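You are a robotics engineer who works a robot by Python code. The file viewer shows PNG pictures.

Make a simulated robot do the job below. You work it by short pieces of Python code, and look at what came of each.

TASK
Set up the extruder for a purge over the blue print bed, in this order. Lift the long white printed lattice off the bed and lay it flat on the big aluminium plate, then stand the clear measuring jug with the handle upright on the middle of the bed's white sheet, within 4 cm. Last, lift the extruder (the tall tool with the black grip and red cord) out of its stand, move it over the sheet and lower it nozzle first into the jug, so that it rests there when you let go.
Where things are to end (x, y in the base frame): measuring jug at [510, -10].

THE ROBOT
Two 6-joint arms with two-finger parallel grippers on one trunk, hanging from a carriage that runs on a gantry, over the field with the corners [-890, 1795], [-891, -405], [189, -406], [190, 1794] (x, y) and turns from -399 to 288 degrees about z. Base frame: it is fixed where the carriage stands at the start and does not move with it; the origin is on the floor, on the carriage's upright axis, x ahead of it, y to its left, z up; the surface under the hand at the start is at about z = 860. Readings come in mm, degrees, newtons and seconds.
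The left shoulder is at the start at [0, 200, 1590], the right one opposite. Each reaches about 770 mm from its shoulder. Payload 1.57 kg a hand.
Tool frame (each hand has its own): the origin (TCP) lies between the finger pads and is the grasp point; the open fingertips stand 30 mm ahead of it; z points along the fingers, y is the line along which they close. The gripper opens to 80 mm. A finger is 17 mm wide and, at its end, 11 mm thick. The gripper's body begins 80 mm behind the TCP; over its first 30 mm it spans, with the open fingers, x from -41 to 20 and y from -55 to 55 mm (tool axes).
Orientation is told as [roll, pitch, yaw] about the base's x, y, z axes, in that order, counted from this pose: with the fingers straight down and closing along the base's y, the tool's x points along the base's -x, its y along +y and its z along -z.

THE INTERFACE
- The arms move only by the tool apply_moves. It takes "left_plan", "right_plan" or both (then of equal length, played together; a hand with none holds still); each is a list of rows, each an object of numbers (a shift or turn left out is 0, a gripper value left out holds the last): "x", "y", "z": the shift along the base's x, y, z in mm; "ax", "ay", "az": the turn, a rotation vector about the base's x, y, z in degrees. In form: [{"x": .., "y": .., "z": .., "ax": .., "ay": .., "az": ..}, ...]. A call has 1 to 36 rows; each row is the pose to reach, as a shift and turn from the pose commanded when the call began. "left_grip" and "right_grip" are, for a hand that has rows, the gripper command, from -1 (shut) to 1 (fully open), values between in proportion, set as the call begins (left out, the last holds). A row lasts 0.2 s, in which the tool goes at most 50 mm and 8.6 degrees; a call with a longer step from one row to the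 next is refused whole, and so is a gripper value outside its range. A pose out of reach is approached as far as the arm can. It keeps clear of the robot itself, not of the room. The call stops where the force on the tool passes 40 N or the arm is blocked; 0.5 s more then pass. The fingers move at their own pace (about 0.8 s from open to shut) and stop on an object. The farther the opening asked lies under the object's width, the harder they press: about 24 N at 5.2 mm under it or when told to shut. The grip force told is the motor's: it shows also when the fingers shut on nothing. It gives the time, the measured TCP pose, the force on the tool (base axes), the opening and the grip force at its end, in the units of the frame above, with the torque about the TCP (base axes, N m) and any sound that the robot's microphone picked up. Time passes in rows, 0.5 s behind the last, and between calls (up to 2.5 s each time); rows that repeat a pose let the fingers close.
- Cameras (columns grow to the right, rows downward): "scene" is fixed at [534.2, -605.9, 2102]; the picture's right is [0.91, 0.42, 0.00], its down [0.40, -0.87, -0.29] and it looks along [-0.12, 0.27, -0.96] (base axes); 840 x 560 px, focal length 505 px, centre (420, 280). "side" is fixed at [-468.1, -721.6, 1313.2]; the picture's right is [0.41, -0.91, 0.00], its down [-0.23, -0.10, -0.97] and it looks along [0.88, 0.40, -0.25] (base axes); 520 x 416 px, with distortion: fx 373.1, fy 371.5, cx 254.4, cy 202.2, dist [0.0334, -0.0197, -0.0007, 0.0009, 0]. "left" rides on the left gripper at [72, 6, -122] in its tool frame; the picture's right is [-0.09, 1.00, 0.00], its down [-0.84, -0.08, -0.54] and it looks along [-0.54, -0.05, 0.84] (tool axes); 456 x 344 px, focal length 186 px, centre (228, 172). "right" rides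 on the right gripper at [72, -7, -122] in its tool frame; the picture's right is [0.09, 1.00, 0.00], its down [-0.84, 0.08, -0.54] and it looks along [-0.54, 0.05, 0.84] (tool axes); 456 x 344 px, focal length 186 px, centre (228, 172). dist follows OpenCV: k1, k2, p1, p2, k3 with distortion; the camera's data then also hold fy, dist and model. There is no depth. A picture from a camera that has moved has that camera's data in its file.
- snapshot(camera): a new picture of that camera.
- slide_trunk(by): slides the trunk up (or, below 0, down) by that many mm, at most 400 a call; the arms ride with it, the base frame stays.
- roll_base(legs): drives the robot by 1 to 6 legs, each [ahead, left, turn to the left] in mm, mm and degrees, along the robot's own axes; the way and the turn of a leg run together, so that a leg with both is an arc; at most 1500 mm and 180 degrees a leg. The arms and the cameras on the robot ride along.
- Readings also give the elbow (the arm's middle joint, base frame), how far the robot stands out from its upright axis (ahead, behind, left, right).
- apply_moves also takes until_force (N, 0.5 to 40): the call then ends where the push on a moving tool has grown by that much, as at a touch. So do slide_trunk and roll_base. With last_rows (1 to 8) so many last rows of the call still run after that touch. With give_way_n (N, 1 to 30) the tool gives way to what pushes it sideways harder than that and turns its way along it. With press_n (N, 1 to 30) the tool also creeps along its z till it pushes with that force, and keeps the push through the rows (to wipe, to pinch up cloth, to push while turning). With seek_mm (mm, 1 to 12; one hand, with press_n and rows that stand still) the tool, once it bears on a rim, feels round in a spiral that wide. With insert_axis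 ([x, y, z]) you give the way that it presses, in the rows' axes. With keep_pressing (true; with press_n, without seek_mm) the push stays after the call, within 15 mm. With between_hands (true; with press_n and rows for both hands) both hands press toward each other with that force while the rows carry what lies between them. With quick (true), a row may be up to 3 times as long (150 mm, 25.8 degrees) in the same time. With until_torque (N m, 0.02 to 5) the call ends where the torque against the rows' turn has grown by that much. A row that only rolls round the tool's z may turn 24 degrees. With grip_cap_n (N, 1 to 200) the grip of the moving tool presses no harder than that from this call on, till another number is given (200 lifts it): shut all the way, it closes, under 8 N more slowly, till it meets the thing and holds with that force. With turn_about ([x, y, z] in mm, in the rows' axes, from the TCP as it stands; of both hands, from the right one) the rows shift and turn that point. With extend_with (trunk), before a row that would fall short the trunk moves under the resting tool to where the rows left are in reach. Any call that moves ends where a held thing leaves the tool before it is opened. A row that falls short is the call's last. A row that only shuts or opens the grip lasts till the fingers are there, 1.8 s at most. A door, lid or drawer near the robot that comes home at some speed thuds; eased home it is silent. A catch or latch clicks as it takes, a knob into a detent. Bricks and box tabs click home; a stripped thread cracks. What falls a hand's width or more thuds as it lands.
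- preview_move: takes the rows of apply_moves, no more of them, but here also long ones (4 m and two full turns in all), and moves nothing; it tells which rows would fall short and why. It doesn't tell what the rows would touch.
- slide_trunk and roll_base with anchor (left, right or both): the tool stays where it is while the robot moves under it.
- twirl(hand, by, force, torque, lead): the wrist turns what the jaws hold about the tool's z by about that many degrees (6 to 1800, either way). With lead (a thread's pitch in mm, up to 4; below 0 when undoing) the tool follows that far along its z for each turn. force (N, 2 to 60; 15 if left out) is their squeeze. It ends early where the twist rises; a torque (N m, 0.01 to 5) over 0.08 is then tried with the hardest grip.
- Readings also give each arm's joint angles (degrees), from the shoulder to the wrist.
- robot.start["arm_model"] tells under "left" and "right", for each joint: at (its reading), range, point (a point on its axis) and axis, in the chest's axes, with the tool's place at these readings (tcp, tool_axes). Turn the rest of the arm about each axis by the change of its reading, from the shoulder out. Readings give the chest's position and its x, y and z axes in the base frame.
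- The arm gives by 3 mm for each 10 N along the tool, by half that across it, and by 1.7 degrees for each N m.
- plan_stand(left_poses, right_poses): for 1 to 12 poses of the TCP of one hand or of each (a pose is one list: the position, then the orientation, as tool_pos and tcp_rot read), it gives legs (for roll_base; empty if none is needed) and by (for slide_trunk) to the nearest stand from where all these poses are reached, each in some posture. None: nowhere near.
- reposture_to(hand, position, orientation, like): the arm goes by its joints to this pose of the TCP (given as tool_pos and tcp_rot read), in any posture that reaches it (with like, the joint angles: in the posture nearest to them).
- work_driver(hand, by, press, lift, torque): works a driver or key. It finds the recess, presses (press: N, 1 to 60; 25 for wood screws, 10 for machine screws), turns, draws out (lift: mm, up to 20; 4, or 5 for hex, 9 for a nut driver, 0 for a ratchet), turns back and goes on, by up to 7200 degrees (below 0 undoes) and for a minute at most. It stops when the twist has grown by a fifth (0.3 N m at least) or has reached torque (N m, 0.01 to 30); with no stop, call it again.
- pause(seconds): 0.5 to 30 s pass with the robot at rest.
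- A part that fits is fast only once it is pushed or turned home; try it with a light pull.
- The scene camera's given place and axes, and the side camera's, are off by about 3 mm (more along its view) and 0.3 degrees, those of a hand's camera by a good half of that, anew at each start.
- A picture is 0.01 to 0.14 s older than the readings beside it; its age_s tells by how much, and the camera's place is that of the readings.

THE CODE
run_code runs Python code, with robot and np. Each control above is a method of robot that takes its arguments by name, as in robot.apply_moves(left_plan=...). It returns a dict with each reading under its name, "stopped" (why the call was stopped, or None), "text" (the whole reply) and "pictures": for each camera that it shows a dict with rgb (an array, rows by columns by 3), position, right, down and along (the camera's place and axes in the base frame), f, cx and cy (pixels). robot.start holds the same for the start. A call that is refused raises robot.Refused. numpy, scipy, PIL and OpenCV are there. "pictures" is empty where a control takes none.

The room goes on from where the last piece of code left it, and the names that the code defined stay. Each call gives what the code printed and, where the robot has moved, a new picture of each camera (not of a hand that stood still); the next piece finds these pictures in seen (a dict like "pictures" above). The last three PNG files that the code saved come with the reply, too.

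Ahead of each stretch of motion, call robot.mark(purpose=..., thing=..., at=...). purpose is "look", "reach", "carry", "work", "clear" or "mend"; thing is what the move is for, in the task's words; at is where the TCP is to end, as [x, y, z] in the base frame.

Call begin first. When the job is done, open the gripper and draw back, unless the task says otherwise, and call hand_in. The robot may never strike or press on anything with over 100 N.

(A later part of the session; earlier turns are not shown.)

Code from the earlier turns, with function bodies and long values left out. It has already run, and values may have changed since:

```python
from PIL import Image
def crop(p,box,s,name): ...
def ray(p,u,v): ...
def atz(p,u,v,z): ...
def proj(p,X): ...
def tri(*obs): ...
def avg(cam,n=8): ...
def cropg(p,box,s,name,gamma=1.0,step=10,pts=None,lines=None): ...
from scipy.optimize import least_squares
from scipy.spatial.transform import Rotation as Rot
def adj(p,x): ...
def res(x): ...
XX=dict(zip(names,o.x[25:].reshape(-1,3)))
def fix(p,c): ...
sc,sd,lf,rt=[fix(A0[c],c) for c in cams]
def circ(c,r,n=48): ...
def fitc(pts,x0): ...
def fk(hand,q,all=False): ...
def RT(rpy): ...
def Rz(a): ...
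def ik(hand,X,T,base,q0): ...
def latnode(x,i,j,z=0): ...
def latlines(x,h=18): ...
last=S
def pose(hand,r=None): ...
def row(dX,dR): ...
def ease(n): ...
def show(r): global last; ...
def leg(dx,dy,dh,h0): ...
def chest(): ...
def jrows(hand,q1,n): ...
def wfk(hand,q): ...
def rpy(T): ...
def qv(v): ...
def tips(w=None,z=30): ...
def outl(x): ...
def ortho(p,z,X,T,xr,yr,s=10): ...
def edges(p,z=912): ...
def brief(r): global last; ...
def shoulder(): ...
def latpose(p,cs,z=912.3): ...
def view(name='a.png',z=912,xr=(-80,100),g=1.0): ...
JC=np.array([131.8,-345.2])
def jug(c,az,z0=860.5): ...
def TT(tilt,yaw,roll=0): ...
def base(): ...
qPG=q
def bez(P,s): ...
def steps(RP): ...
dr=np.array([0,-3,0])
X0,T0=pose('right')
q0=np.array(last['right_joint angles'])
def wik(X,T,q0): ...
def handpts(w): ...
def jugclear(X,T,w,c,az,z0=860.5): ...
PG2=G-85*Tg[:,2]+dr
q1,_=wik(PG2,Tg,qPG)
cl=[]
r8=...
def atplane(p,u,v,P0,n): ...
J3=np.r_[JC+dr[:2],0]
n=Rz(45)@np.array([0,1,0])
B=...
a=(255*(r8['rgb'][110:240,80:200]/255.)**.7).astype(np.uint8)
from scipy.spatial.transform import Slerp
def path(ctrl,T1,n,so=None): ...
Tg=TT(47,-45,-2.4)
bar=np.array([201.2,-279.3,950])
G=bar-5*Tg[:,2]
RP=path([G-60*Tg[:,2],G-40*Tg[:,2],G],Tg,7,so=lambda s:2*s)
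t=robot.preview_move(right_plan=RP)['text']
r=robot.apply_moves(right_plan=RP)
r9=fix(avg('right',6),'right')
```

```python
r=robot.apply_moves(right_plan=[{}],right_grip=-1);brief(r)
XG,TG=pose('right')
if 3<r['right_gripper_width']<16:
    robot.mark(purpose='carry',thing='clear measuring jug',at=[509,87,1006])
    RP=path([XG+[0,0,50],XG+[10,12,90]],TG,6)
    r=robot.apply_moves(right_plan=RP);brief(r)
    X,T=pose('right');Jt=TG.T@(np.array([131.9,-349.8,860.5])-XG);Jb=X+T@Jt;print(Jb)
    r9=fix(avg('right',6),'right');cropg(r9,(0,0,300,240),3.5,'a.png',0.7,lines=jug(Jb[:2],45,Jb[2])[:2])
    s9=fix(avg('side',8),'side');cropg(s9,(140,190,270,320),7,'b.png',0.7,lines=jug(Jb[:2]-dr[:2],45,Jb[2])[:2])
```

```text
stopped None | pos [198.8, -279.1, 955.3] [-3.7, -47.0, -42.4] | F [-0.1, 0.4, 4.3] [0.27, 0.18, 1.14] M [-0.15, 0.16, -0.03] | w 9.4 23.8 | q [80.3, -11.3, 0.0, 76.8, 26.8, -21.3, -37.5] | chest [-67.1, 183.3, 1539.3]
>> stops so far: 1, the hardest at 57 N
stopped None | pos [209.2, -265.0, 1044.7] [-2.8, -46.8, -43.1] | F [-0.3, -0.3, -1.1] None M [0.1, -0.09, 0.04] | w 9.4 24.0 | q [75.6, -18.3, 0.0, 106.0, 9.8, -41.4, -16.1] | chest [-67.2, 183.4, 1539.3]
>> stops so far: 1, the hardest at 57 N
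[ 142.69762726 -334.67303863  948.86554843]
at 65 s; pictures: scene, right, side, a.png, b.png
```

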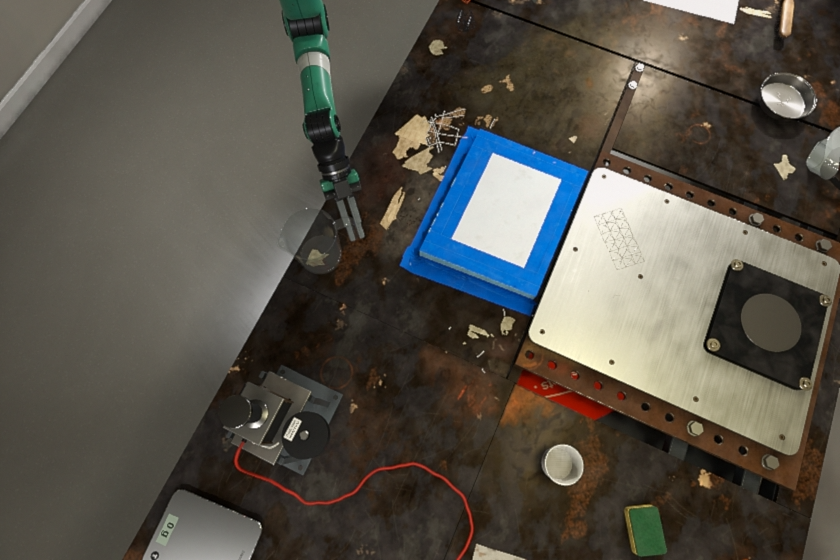

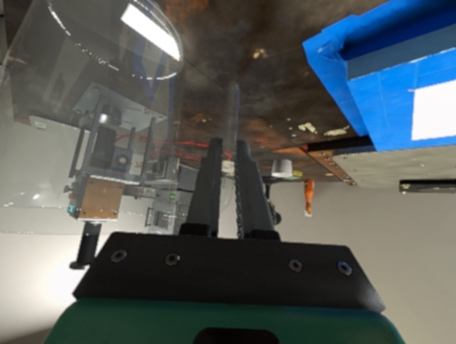

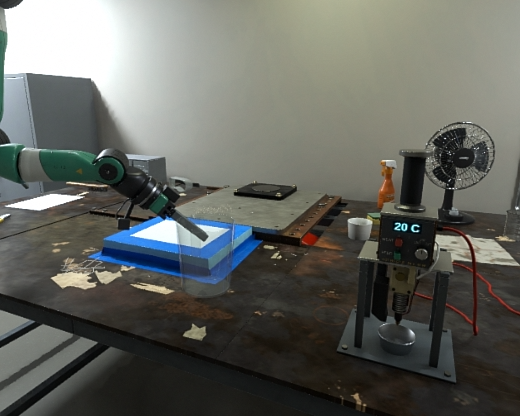

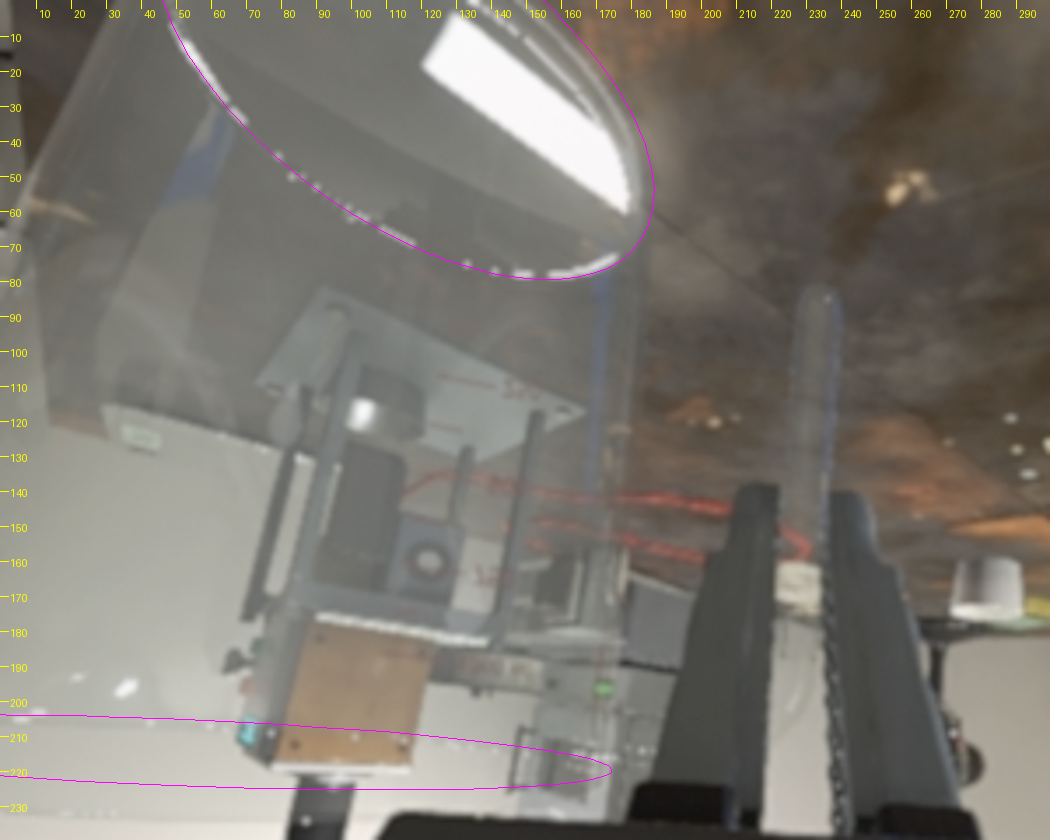

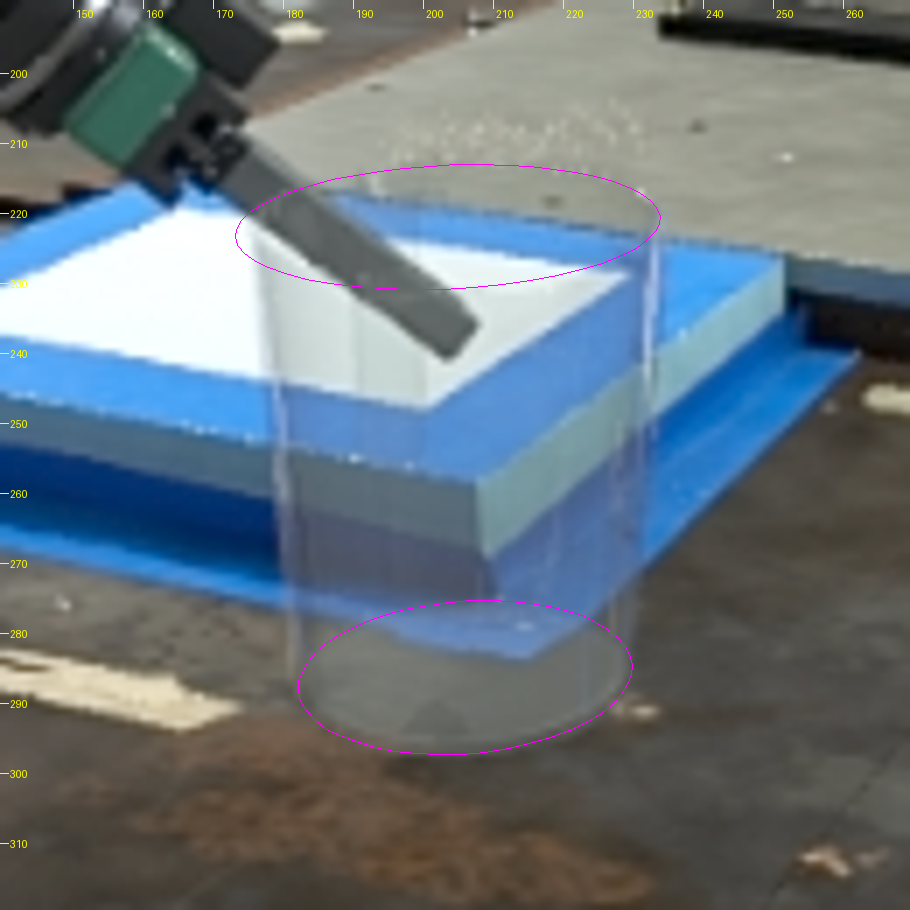

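```python
Tp=Rz(50)@TG;Xp=np.array([509,-13,911.5])-Tp@Jt;print(Xp,ik('right',Xp,Tp,base(),last['right_joint angles']))
X,T=pose('right')
RP=path([X+[90,110,8],Xp+[-20,-20,55],Xp+[0,0,45],Xp+[0,0,9]],Tp,20,so=lambda s:1.2*s)
t=robot.preview_move(right_plan=RP+[dict(RP[-1],z=RP[-1]['z']-14)])['text'];print(t,steps(RP))
if t.startswith('every'):
    robot.mark(purpose='carry',thing='clear measuring jug',at=[float(x) for x in Xp.round()])
    r=robot.apply_moves(right_plan=RP);brief(r)
    if r['stopped'] is None:
        r=robot.apply_moves(right_plan=[dict(z=-2.5*k) for k in range(1,7)],until_force=3);brief(r)
    X,T=pose('right');Jb=X+T@Jt;print(Jb)
    s9=fix(avg('side',8),'side');cropg(s9,(130,160,230,260),9,'b.png',0.9,lines=jug([509,-10],95,911.5)[:2])
```

```text
[ 497.84314896   83.69345725 1006.3       ] (array([  6.1,  18.7,   0. ,  53.5, -18.2, -26.8,  20.5]), 0.0)
every row is in reach (np.float64(43.7), np.float64(4.0))
stopped None | pos [497.8, 82.0, 1014.2] [-4.1, -47.0, 7.9] | F [0.3, -0.1, -1.2] None M [0.12, 0.0, -0.02] | w 9.4 24.2 | q [6.0, 17.8, 0.0, 57.2, -17.7, -29.6, 19.8] | chest [-67.2, 183.4, 1539.3]
>> stops so far: 1, the hardest at 57 N
stopped stopped in row 5 (right hand): the force on the tool changed by as much as was asked; the commanded pose now lies on the row's line, as far along as the tool got | pos [497.8, 83.5, 1005.4] [-4.3, -47.1, 7.9] | F [0.6, 0.1, -0.4] None M [0.08, -0.07, 0.03] | w 9.4 24.0 | q [5.9, 18.6, 0.0, 53.6, -19.6, -27.0, 21.8] | chest [-67.1, 183.4, 1539.2]
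>> stops so far: 1, the hardest at 57 N
>> stopped in row 5 (right hand): the force on the tool changed by as much as was asked; the commanded pose now lies on the row's line, as far along as the tool got
[508.97539346 -13.86613777 911.29322131]
at 71 s; pictures: scene, right, side, b.png
```

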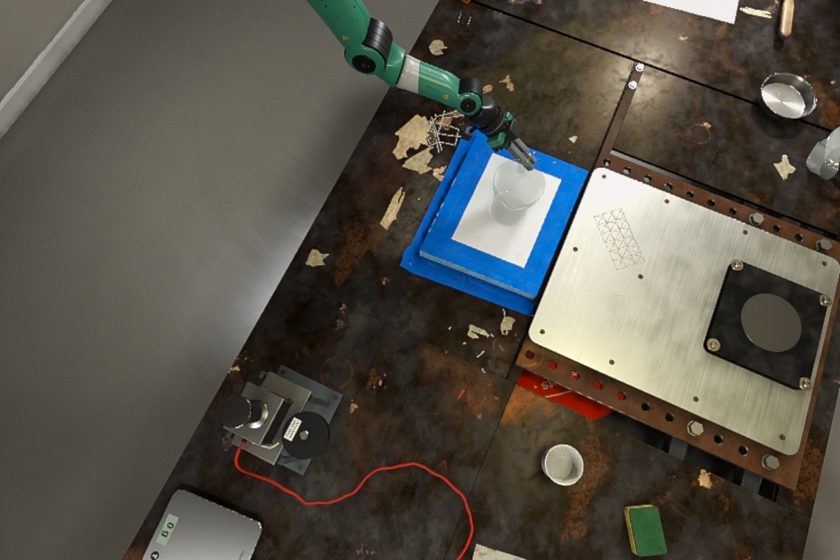

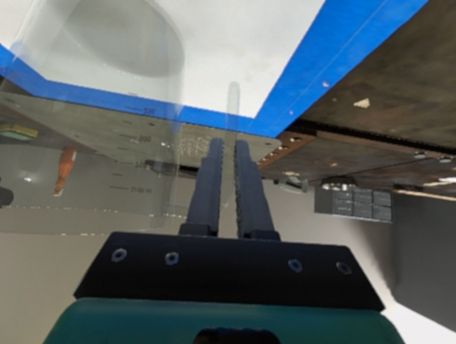

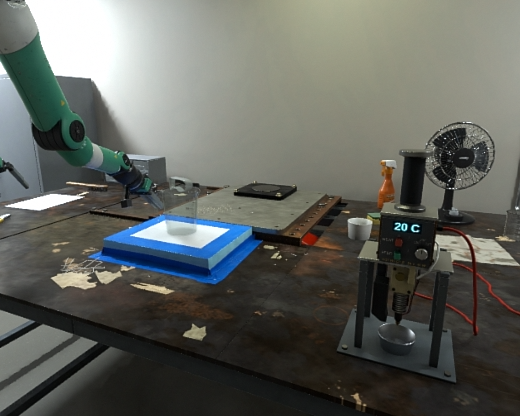

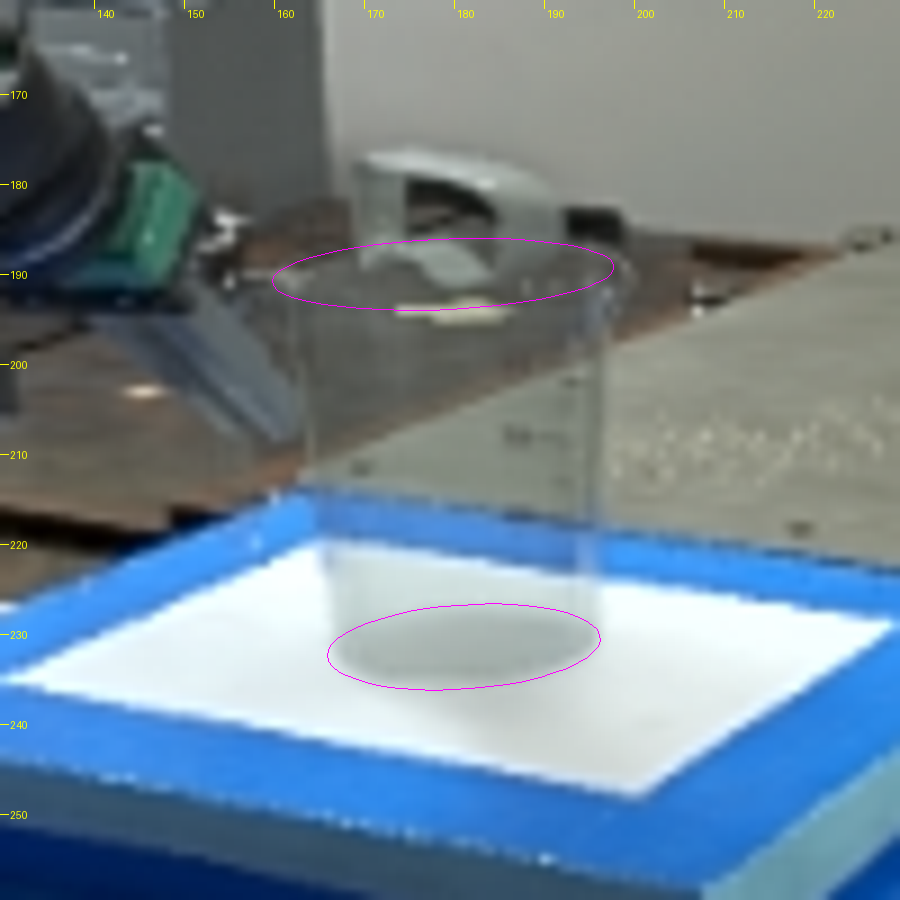

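```python
EC=np.array([239.3,-705.2,0])
for nm,q in [('nozzle',(397.3,324.5)),('duct L bot',(371.5,313)),('duct R bot',(385.5,320.5)),('duct L top',(374,280)),('duct R top',(388,278)),('cap bot L',(399,154.5)),('cap R',(432,152)),('grip L',(402,180)),('grip R',(422.7,182)),('collar',(409.7,205.5)),('wire',(418,280)),('wire2',(408,311)),('fil',(416.5,278.5)),('fil2',(429,271)),('fil3',(437,258)),('cord',(440,228))]:
    print(nm,[(atplane(sd,*q,EC+[dx,0,0],np.array([1,0,0]))-EC).round(0) for dx in(-45,-20,0,20)])
def box(x,y,z,o): 
    c=lambda i,j,k:np.array([x[i],y[j],z[k]])+o
    return [[c(0,0,k),c(1,0,k),c(1,1,k),c(0,1,k),c(0,0,k)] for k in(0,1)]+[[c(i,j,0),c(i,j,1)] for i in(0,1) for j in(0,1)]
def ext(o): return box((-43,57),(-78,78),(1040,1044.5),o)+box((-18,18),(22,48),(920,1000),o)+box((15,50),(-21,21),(990,1032),o)
cropg(r8,(85,130,185,235),10,'a.png',0.7,lines=ext(EC+dr));cropg(r8,(85,130,185,235),10,'b.png',0.7)
```

```text
nozzle [array([-45.,  -1., 926.]), array([-20.,  -0., 911.]), array([  0.,   0., 900.]), array([ 20.,   1., 888.])]
duct L bot [array([-45.,  45., 938.]), array([-20.,  47., 924.]), array([  0.,  49., 912.]), array([ 20.,  51., 901.])]
duct R bot [array([-45.,  20., 929.]), array([-20.,  21., 914.]), array([  0.,  22., 903.]), array([ 20.,  23., 891.])]
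duct L top [array([ -45.,   45., 1005.]), array([-20.,  48., 994.]), array([  0.,  49., 984.]), array([ 20.,  51., 975.])]
duct R top [array([ -45.,   22., 1014.]), array([ -20.,   23., 1003.]), array([  0.,  24., 994.]), array([ 20.,  26., 985.])]
cap bot L [array([ -45.,   23., 1237.]), array([ -20.,   24., 1234.]), array([   0.,   25., 1232.]), array([  20.,   27., 1229.])]
cap R [array([ -45.,  -25., 1243.]), array([ -20.,  -26., 1241.]), array([   0.,  -26., 1238.]), array([  20.,  -26., 1236.])]
grip L [array([ -45.,   15., 1195.]), array([ -20.,   16., 1190.]), array([   0.,   16., 1187.]), array([  20.,   17., 1183.])]
grip R [array([ -45.,  -17., 1194.]), array([ -20.,  -17., 1189.]), array([   0.,  -17., 1186.]), array([  20.,  -17., 1182.])]
collar [array([-4.500e+01, -1.000e+00,  1.152e+03]), array([-2.000e+01, -1.000e+00,  1.146e+03]), array([   0.,   -0., 1141.]), array([  20.,   -0., 1136.])]
wire [array([ -45.,  -27., 1020.]), array([ -20.,  -27., 1009.]), array([   0.,  -27., 1000.]), array([ 20., -28., 991.])]
wire2 [array([-45., -16., 957.]), array([-20., -16., 944.]), array([  0., -16., 933.]), array([ 20., -16., 922.])]
fil [array([ -45.,  -24., 1022.]), array([ -20.,  -24., 1011.]), array([  -0.,  -25., 1003.]), array([ 20., -25., 994.])]
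fil2 [array([ -45.,  -42., 1040.]), array([ -20.,  -43., 1030.]), array([   0.,  -44., 1021.]), array([  20.,  -45., 1013.])]
fil3 [array([ -45.,  -51., 1066.]), array([ -20.,  -53., 1056.]), array([   0.,  -54., 1049.]), array([  20.,  -55., 1041.])]
cord [array([ -45.,  -50., 1119.]), array([ -20.,  -52., 1111.]), array([   0.,  -53., 1105.]), array([  20.,  -54., 1100.])]
at 71 s; pictures: a.png, b.png
```

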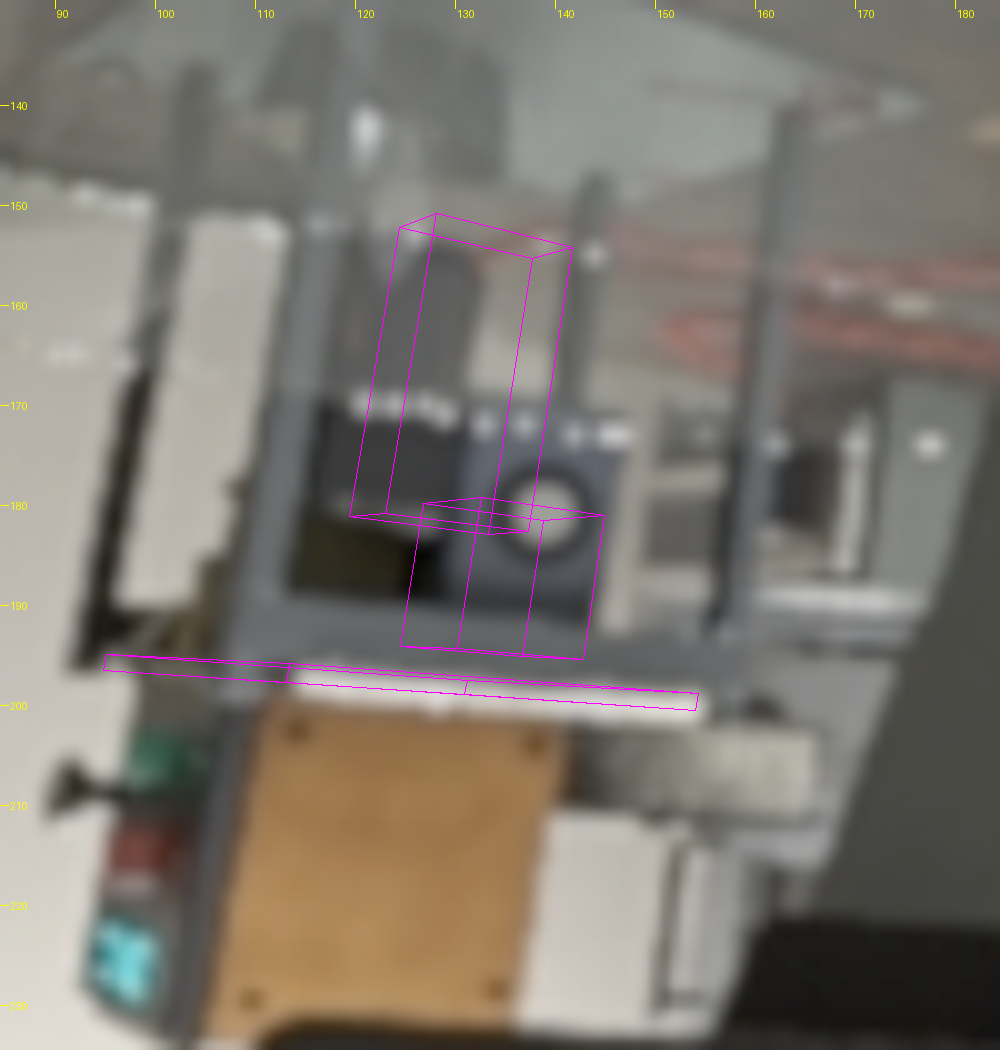

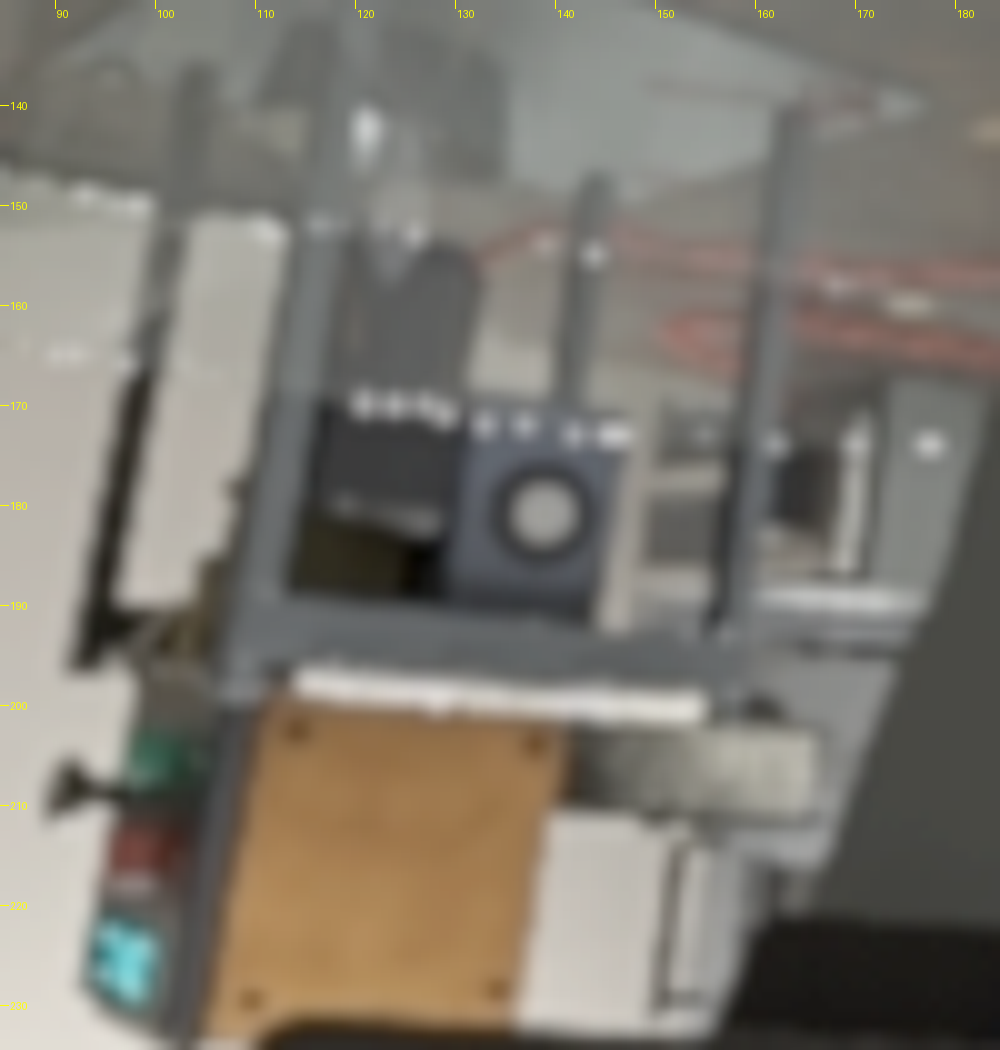

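```python
robot.mark(purpose='clear',thing='clear measuring jug',at=[425,75,1070])
r=robot.apply_moves(right_plan=[{}],right_grip=27/40-1);brief(r)
X,T=pose('right');V=np.array([175,-355,1125.]);TV=TT(52,-60)
RP=path([X-70*T[:,2],X-140*T[:,2],[330,20,1130],[290,-240,1125],V],TV,22,so=lambda s:((s-.2)/.8) if s>.2 else 0)
cl=[]
for k,w in enumerate(RP):
    Xk=X+[w['x'],w['y'],w['z']];Tk=Rot.from_rotvec(np.radians([w['ax'],w['ay'],w['az']])).as_matrix()@T
    tp=Rz(-95)@(Xk+30*Tk[:,2]-[509,-14,911.5]);cl.append(jugclear(Xk,Tk,27,[509,-14],95,911.5))
    if k<12: print(Xk.round(),tp.round(),cl[-1])
t=robot.preview_move(right_plan=RP)['text'];print(t,steps(RP),np.min(cl[6:],0))
```

```text
stopped None | pos [498.6, 83.8, 1007.7] [-4.3, -47.1, 7.9] | F [0.0, 0.4, 0.1] [0.04, -0.14, 0.17] M [0.02, -0.01, 0.02] | w 26.5 0.0 | q [5.9, 18.5, 0.0, 54.0, -19.4, -27.3, 21.6] | chest [-67.1, 183.4, 1539.3]
>> stops so far: 1, the hardest at 57 N
[ 494.   84. 1012.] [ 97. -15.  81.] (np.float64(10.0), np.float64(0.0))
[ 487.   83. 1019.] [98. -8. 87.] (np.float64(10.0), np.float64(0.0))
[ 478.   83. 1027.] [98.  1. 95.] (np.float64(10.0), np.float64(0.0))
[ 468.   82. 1036.] [ 98.  11. 104.] (np.float64(11.0), np.float64(0.0))
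[ 456.   79. 1046.] [ 97.  23. 114.] (np.float64(14.0), np.float64(5.0))
[ 443.   75. 1057.] [ 93.  36. 125.] (np.float64(16.0), np.float64(19.0))
[ 428.   69. 1068.] [ 86.  51. 136.] (np.float64(18.0), np.float64(33.0))
[ 413.   59. 1078.] [ 76.  67. 147.] (np.float64(26.0), np.float64(48.0))
[ 397.   44. 1088.] [ 61.  85. 157.] (np.float64(39.0), np.float64(66.0))
[ 380.   24. 1097.] [ 41. 104. 166.] (np.float64(55.0), np.float64(86.0))
[ 363.   -2. 1105.] [ 15. 124. 174.] (np.float64(65.0), np.float64(109.0))
[ 345.  -33. 1112.] [-17. 145. 181.] (np.float64(80.0), np.float64(139.0))
right hand would fall short: row 9, 10, 11, 12, 13, 14, 15 (row 9: joint 5 at its end (1 is at the shoulder); short by 13.0 mm and 3.0 degrees; another posture of the arm reaches the last pose; with extend_with the robot looks for a place from which the rows are in reach) (np.float64(46.1), np.float64(4.9)) [18. 33.]
at 73 s; pictures: scene, right, side
```

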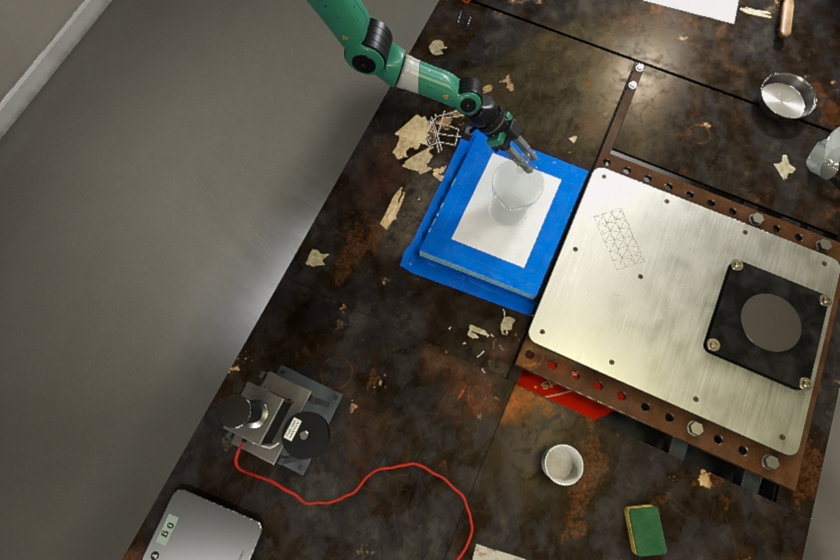

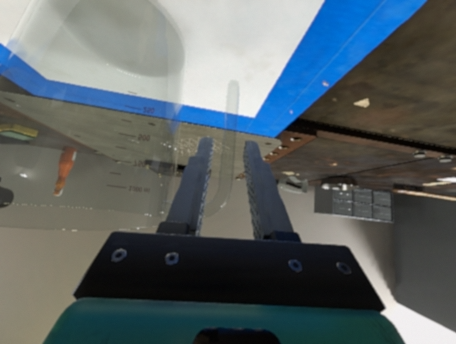

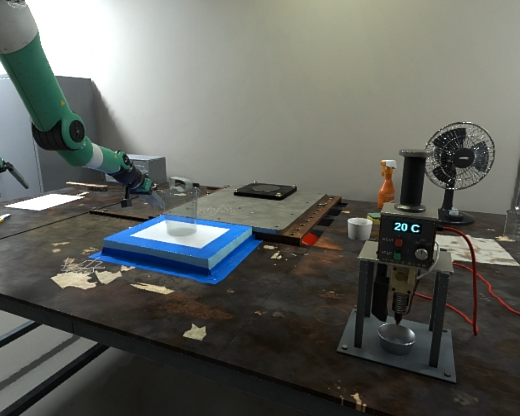

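```python
def sm(a,b,s): u=np.clip((s-a)/(b-a),0,1);return u*u*(3-2*u)
X,T=pose('right');V=np.array([175,-355,1110.]);RP=[];cl=[];q=np.array(last['right_joint angles']);Q=[]
E=TT(47,5,-2.9).T@T
for s in ease(22):
    Xk=bez([X,X+[-62,-4,32],X+[-125,-8,62],[325,20,1080],[290,-240,1090],V],s);w=sm(.15,1,s)
    Tk=TT(47+10*sm(.1,.7,s),5-65*w,-2.9*(1-w))@Rot.from_rotvec(Rot.from_matrix(E).as_rotvec()*(1-w)).as_matrix()
    RP.append(row(Xk-X,Tk@T.T));q,_=wik(Xk,Tk,q);Q.append(q);cl.append(jugclear(Xk,Tk,27,[509,-14],95,911.5))
    if len(RP)<9: print((Rz(-95)@(Xk+30*Tk[:,2]-[509,-14,911.5])).round(),cl[-1])
t=robot.preview_move(right_plan=RP)['text'];print(t,steps(RP),np.min(Q,0).round(),np.max(Q,0).round())
if t.startswith('every') and np.min(cl,0)[0]>=9:
    robot.mark(purpose='clear',thing='clear measuring jug',at=[175,-355,1110])
    r=robot.apply_moves(right_plan=RP);brief(r)
    s10=fix(avg('scene',12),'scene');cropg(s10,(475,135,565,235),10,'a.png',1.3)
    r10=fix(avg('right',12),'right');cropg(r10,(100,40,300,240),5,'b.png',.7)
```

```text
[ 97. -14.  79.] (np.float64(10.0), np.float64(0.0))
[97. -6. 83.] (np.float64(10.0), np.float64(0.0))
[97.  5. 89.] (np.float64(11.0), np.float64(0.0))
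[97. 17. 95.] (np.float64(13.0), np.float64(0.0))
[ 96.  31. 101.] (np.float64(18.0), np.float64(13.0))
[ 92.  46. 108.] (np.float64(21.0), np.float64(28.0))
[ 86.  61. 115.] (np.float64(26.0), np.float64(43.0))
[ 76.  78. 122.] (np.float64(32.0), np.float64(58.0))
every row is in reach (np.float64(45.6), np.float64(6.9)) [ -0. -22.   0.  58. -48. -54. -11.] [ 87.  17.   0. 113.   9. -29.  62.]
stopped None | pos [172.4, -356.7, 1109.0] [0.3, -57.0, -59.8] | F [0.3, 0.1, 0.2] None M [-0.04, 0.03, 0.0] | w 26.5 0.1 | q [87.9, -12.7, 0.0, 109.6, 11.0, -40.8, -12.8] | chest [-67.2, 183.4, 1539.3]
>> stops so far: 1, the hardest at 57 N
at 78 s; pictures: scene, right, side, a.png, b.png
```

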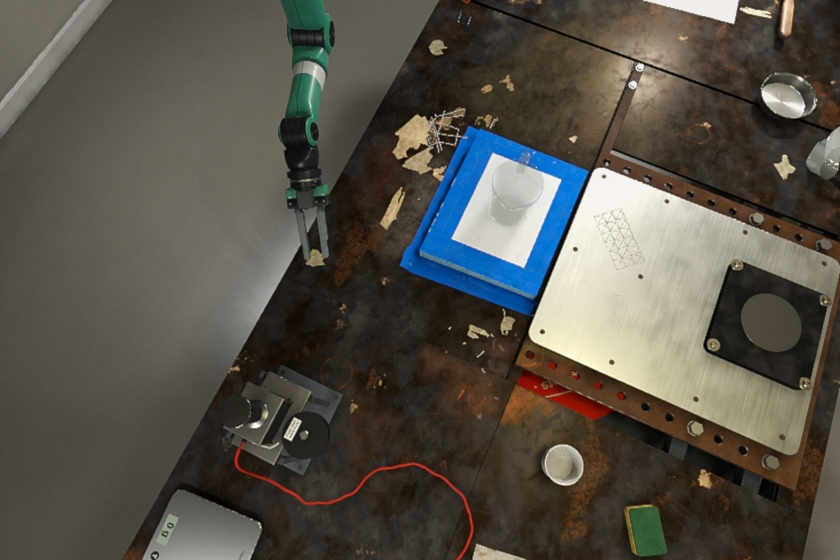

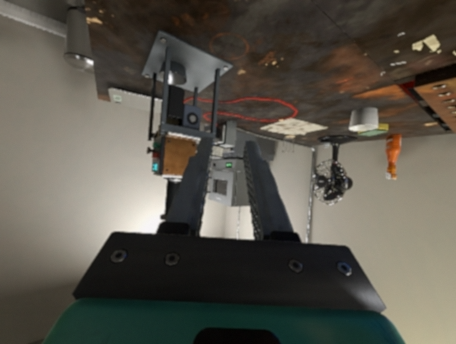

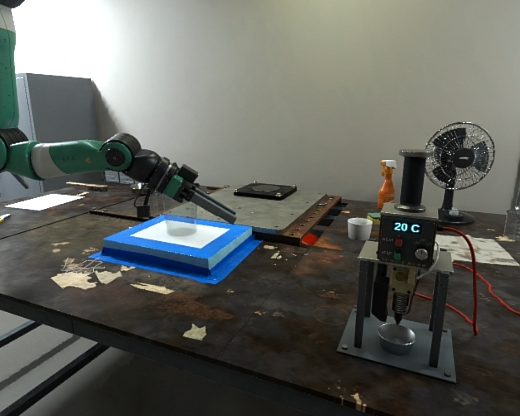

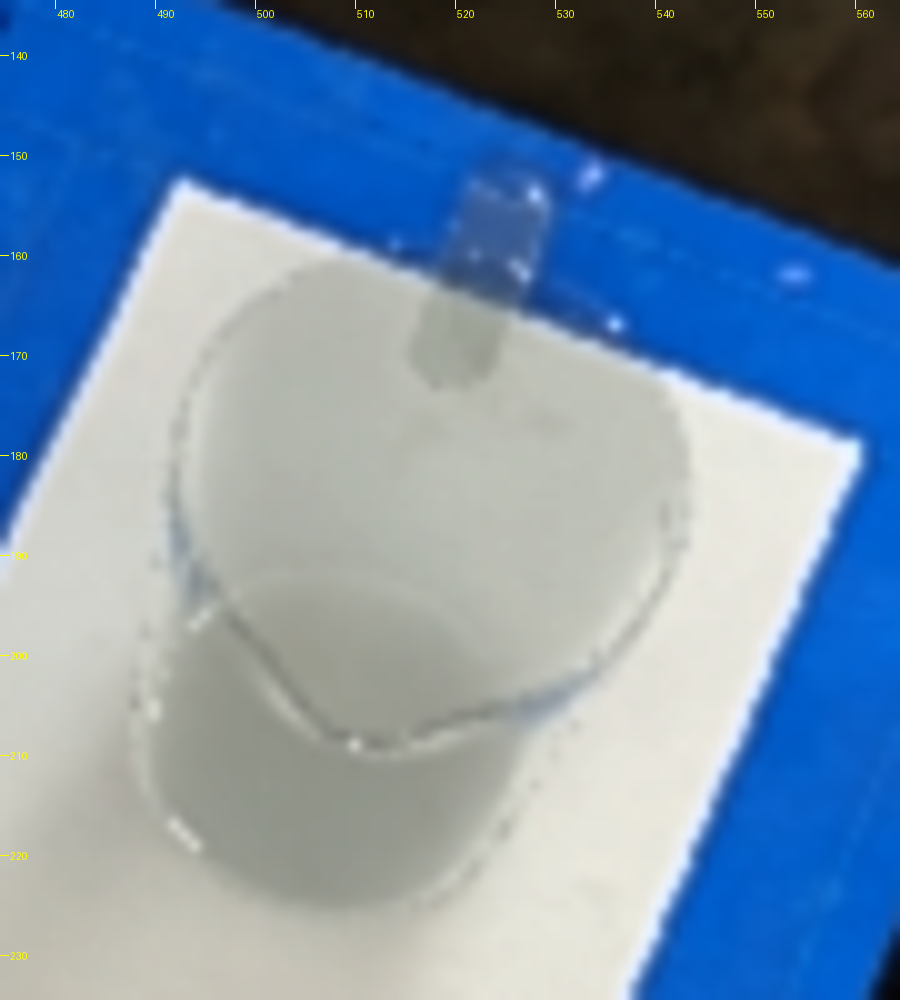

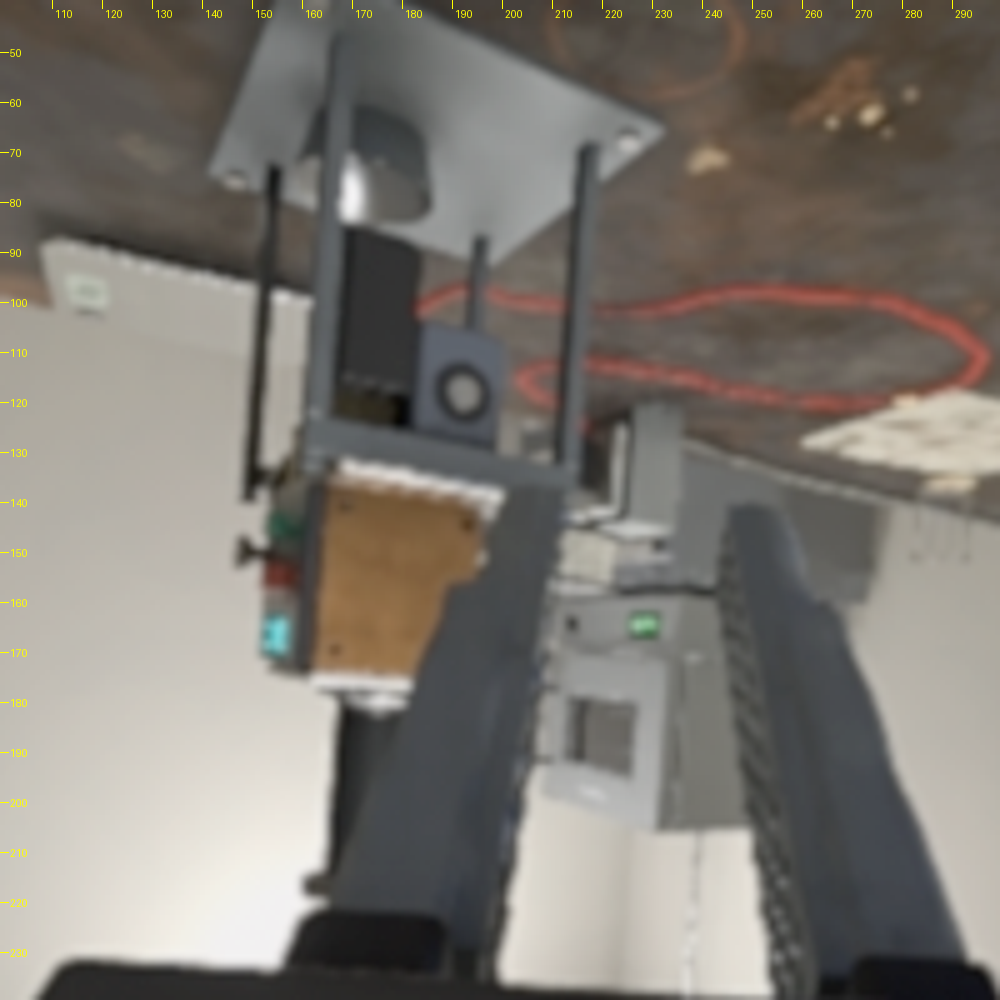

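```python
B=np.array([atz(s10,*q,1054.5)[:2] for q in [(491.2,182),(492.7,173),(497.5,166),(505,161),(514,158.6),(536,166.6),(541.3,173),(543.6,183),(542,192),(536.5,200)]])
s=least_squares(lambda x:np.linalg.norm(B-x[:2],axis=1)-x[2],[509,-10,60]);print('rim',s.x.round(1),s.fun.round(1))
B=np.array([atz(s10,*q,913)[:2] for q in [(489,210),(492,218),(498,223),(508,225.5),(517,223),(524,215)]])
s=least_squares(lambda x:np.linalg.norm(B-x[:2],axis=1)-49,[509,-10]);print('base',s.x.round(1),s.fun.round(1))
for sx,sy in [(-10,-210),(-40,-230),(-60,-225)]:
    b=(sx-68,sy+188,19.8,1539.3);q=[80,10,0,80,20,-30,-20];print(sx,sy)
    for X,yw in [((195,-635,1219),-50),((239,-708,1219),-50),((239,-708,1300),-50),((239,-708,1394),-50),((430,-640,1394),-38),((540,-350,1394),-12),((509,-15,1394),5),((509,-15,1300),5),((509,-15,1232),5)]:
        q,e=ik('right',X,TT(90,yw),b,q);print('  ',X,q,e)
```

```text
rim [506.6 -12.9  60.5] [-0.1  0.1 -0.1 -0.2  0.4 -0.2  0.5 -0.5 -0.3  0.5]
base [505.1 -11.6] [-2.1  0.1  0.6  0.7 -0.2 -1.7]
-10 -210
   (195, -635, 1219) [ 96.3  -1.9   0.   96.1  81.8 -26.8 -80.8] 0.0
   (239, -708, 1219) [ 92.   14.4   0.   75.2  91.  -22.2 -91.1] 0.0
   (239, -708, 1300) [ 92.   14.7   0.   94.4  51.3 -28.9 -47.5] 0.0
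   (239, -708, 1394) [ 92.   21.2   0.  108.8  32.4 -44.7 -24.3] 0.0
   (430, -640, 1394) [ 67.8  29.5   0.   94.   17.6 -34.8 -14.6] 0.0
   (540, -350, 1394) [ 35.6  21.3   0.  108.5   5.9 -39.9  -4.5] 0.0
   (509, -15, 1394) [-10.9  21.3   0.  108.5 -36.9 -46.2  27.5] 0.0
   (509, -15, 1300) [-10.9  14.9   0.   94.1 -55.9 -31.5  51.6] 0.0
   (509, -15, 1232) [-10.9  14.2   0.   78.5 -84.2 -25.8  83.6] 0.0
-40 -230
   (195, -635, 1219) [ 88.5  -3.8   0.   98.1  77.6 -19.2 -76.9] 0.0
   (239, -708, 1219) [ 86.   12.7   0.   77.7  88.9 -16.2 -88.8] 0.0
   (239, -708, 1300) [ 86.   13.2   0.   96.6  40.7 -25.4 -37.9] 0.0
   (239, -708, 1394) [ 86.   19.9   0.  110.9  24.  -43.4 -17.9] 0.0
   (430, -640, 1394) [ 62.6  30.7   0.   91.8   8.9 -32.8  -7.5] 0.0
   (540, -350, 1394) [ 31.3  25.3   0.  101.6  -0.8 -36.9   0.6] 0.0
   (509, -15, 1394) [-11.2  27.2   0.   98.1 -40.1 -42.8  31.7] 0.0
   (509, -15, 1300) [-11.2  21.8   0.   83.4 -61.7 -29.8  58.2] 0.0
   (509, -15, 1232) [-11.2  22.2   0.   66.4 -93.  -26.   93.4] 0.0
-60 -225
   (195, -635, 1219) [ 84.8  -1.5   0.   95.6  75.2 -15.6 -74.6] 0.0
   (239, -708, 1219) [ 83.3  15.4   0.   73.7  93.8 -13.6 -93.9] 0.0
   (239, -708, 1300) [ 83.3  15.6   0.   93.   37.  -22.9 -34.8] 0.0
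   (239, -708, 1394) [ 83.3  22.    0.  107.4  20.8 -41.2 -15.9] 0.0
   (430, -640, 1394) [ 61.3  34.    0.   85.7   7.  -29.8  -6.1] 0.0
   (540, -350, 1394) [ 31.5  28.7   0.   95.4  -0.6 -34.1   0.5] 0.0
   (509, -15, 1394) [ -9.   29.8   0.   93.5 -38.8 -40.1  31.6] 0.0
   (509, -15, 1300) [ -9.   24.9   0.   78.4 -62.6 -27.1  59.8] 0.0
   (509, -15, 1232) [ -9.   25.8   0.   60.3 -98.7 -24.1  99.5] 0.0
at 78 s; pictures: none, as the robot has not moved
```

```python
robot.mark(purpose='reach',thing='extruder',at=[239,-708,1219])
r=robot.roll_base(legs=[leg(-20,-210,0,chest())]);brief(r)
r11=fix(avg('right',12),'right');cropg(r11,(140,0,340,240),4.5,'a.png',.6)
s11=fix(avg('side',12),'side');cropg(s11,(230,135,450,300),5,'b.png',.7,lines=tips())
```

```text
stopped None | pos [154.1, -563.8, 1109.1] [0.3, -57.0, -59.8] | F [-0.5, 0.3, 0.2] None M [0.04, 0.02, 0.03] | w 26.5 0.2 | q [87.9, -12.8, 0.0, 109.6, 10.8, -40.7, -12.7] | chest [-87.9, -26.6, 1539.4]
>> stops so far: 1, the hardest at 57 N
at 79 s; pictures: scene, right, left, side, a.png, b.png
```

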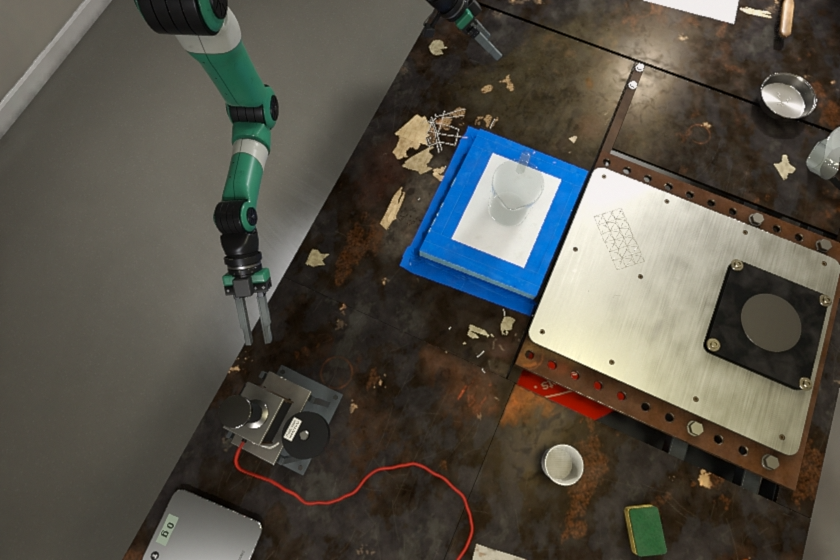

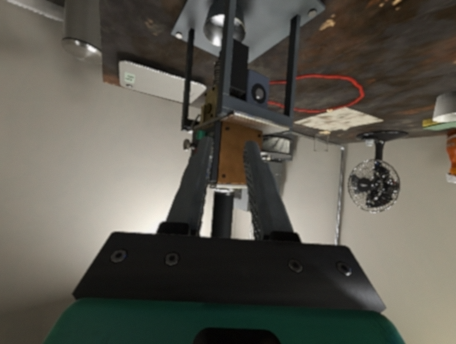

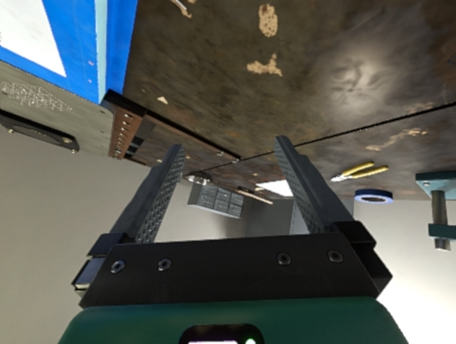

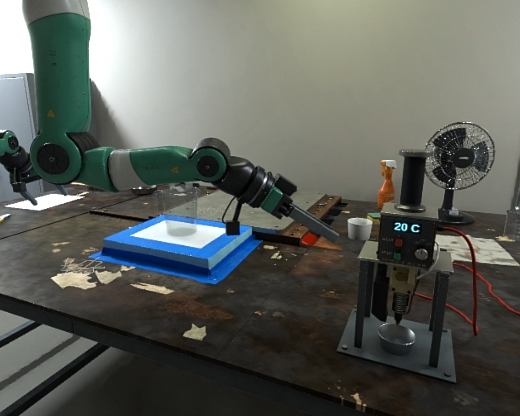

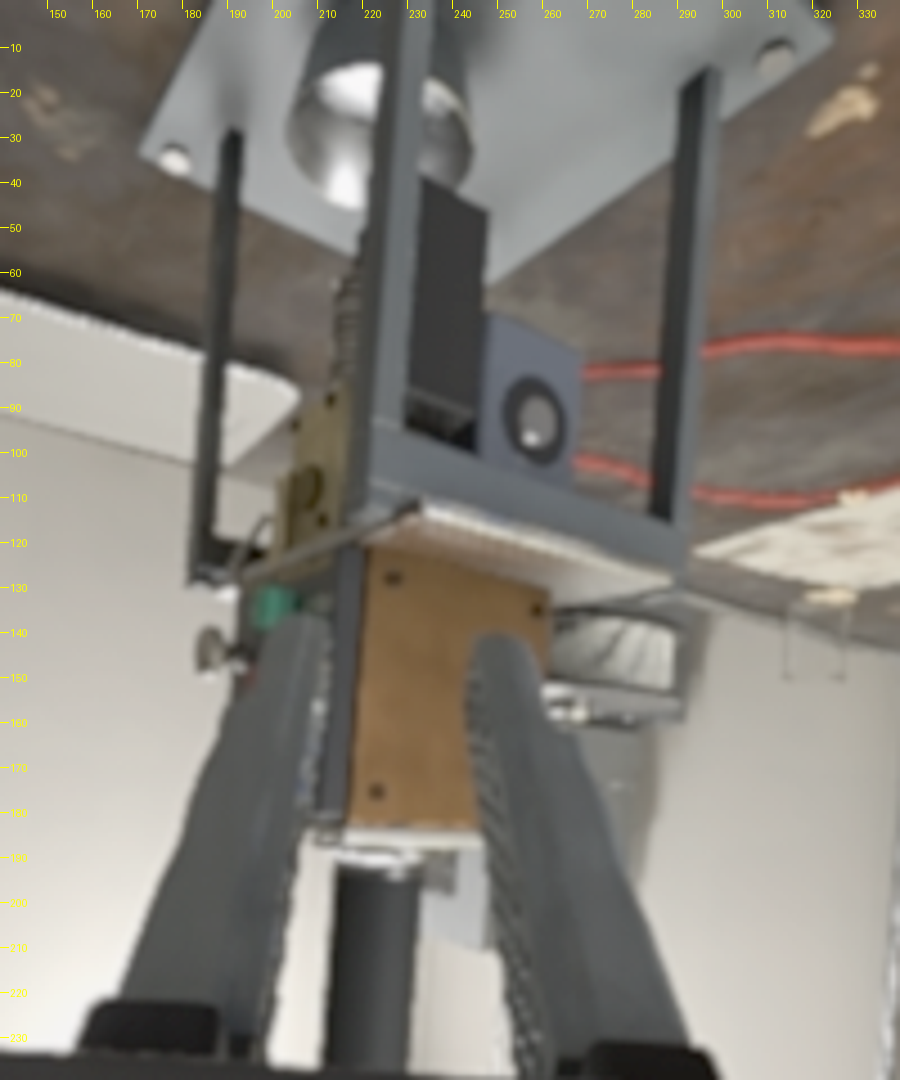

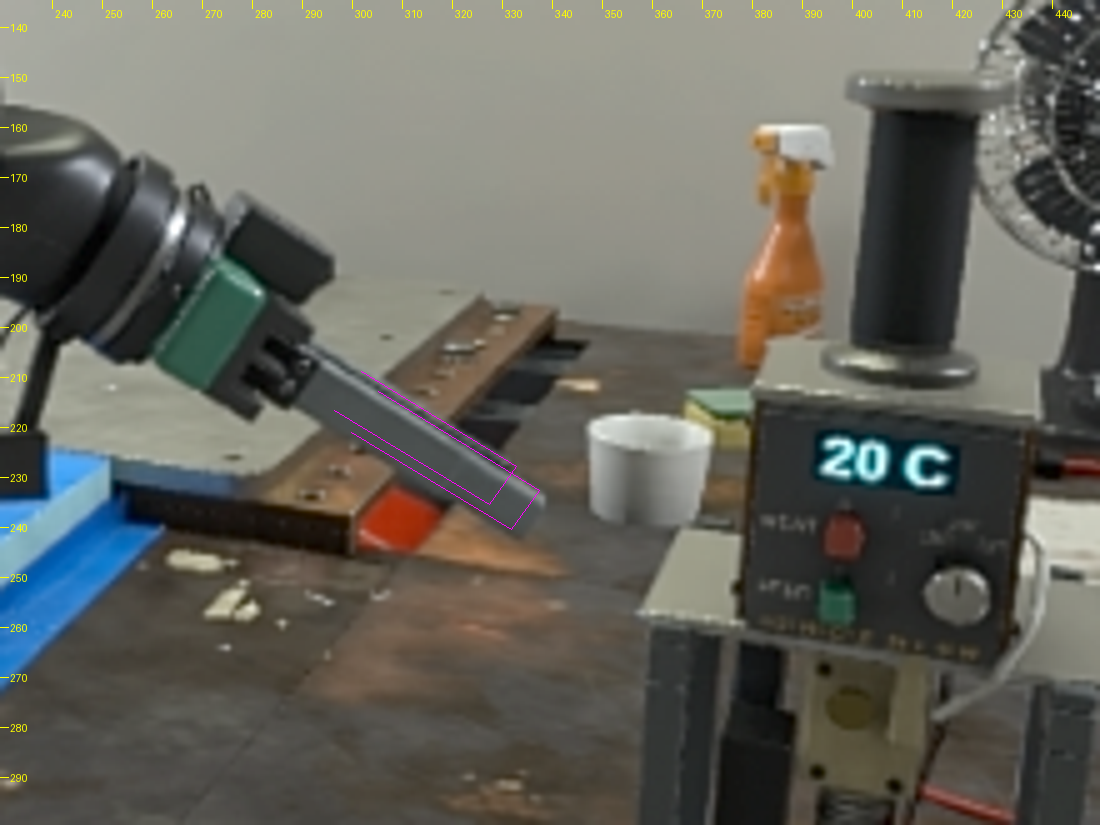

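```python
XX['stNR']=np.array([159.2,-805.3,863.8])
def loc(p,L):
    def f(x):
        q=adj(p,x);return np.r_[np.concatenate([proj(q,XX[k])[0]-uv for k,uv in L.items()])/.5,x[:3]/[6,6,1.5],x[3:]/.3]
    s=least_squares(f,np.zeros(6));print(s.x.round(2),np.abs(s.fun).max().round(1));return adj(p,s.x)
c11=loc(r11,dict(stFL=(325,7.5),stNR=(170,33),flNL=(233,114),flFL=(289.5,130),flNR=(192.5,129.5),bodyNL=(216,187.5)))
c10=loc(r10,dict(stFL=(232.5,65.7),stNR=(141,74),stFR=(197,92.5),flNL=(167.5,134),bodyNL=(161.7,177)))
c8=loc(r8,dict(stFL=(176,140),flNL=(114,199),flFL=(155,202)))
def rel(*o): X,e=tri(*o);return (X-EC).round(1),e
print('fan rear bot',rel((c11,269,77.5),(c10,200.3,107.7),(c8,147,172)))
print('fan front bot',rel((c11,248,68),(c10,184,104),(c8,132,169.5)))
print('fan hub',rel((c11,258.7,93),(c10,191.8,118.3),(c8,139,181)))
print('duct rear bot',rel((c11,248,46.5),(c10,183.5,89),(c8,132.5,155)))
print('screw',rel((c11,213,88.3),(sd,393,289)),rel((c11,205.3,94),(sd,408.3,291.7)),rel((c11,211,115.3),(sd,394.3,268.3)))
print('lever',rel((c11,200.5,106),(sd,414,284)),'fil',rel((c11,199,114.5),(sd,416.5,278.5)))
print('grip',rel((c11,223.3,192),(sd,409.7,205.5)))
print('grip odo',atplane(r11,222.3,210,EC,Rz(-60)@[1,0,0]),'true',atplane(c11,222.3,210,EC,Rz(-60)@[1,0,0]))
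for q in [(377.5,263),(386,264),(376.5,278)]: print(q,(atplane(sd,*q,EC,np.array([1,0,0]))-EC).round())
s12=fix(avg('scene',10),'scene');cropg(s12,(210,250,300,360),9,'a.png',.7,lines=tips(29))
```

```text
[-0.8   7.5  -4.24 -0.53 -0.34 -0.57] 8.7
[-1.61  1.05 -1.55  0.14 -0.06  0.16] 1.1
[-1.33  1.03 -0.55  0.36 -0.18 -0.02] 1.7
fan rear bot (array([ 38.3,  46.7, 962.9]), [0.6, 0.4, 0.7])
fan front bot (array([ -2.7,  45.9, 963.4]), [1.5, 0.8, 0.8])
fan hub (array([ 20. ,  45.6, 991.9]), [0.2, 0.9, 0.7])
duct rear bot (array([ -1.8,  36. , 924.4]), [2.0, 1.6, 2.2])
screw (array([-40.6,  12.3, 992.1]), [0.3, 0.3]) (array([-41. , -13.3, 992.7]), [0.1, 0.1]) (array([ -41.1,   13.3, 1032.7]), [0.3, 0.3])
lever (array([ -44.4,  -21. , 1010.9]), [0.1, 0.1]) fil (array([ -45. ,  -24.1, 1023.3]), [0.8, 0.8])
grip (array([-3.1000e+00,  4.0000e-01,  1.1453e+03]), [3.5, 3.5])
grip odo [ 238.52735874 -705.64608464 1178.19714209] true [ 238.73177887 -705.52806262 1178.93094279]
(377.5, 263) [   0.   46. 1021.]
(386, 264) [   0.   30. 1022.]
(376.5, 278) [  0.  45. 990.]
at 79 s; pictures: a.png
```

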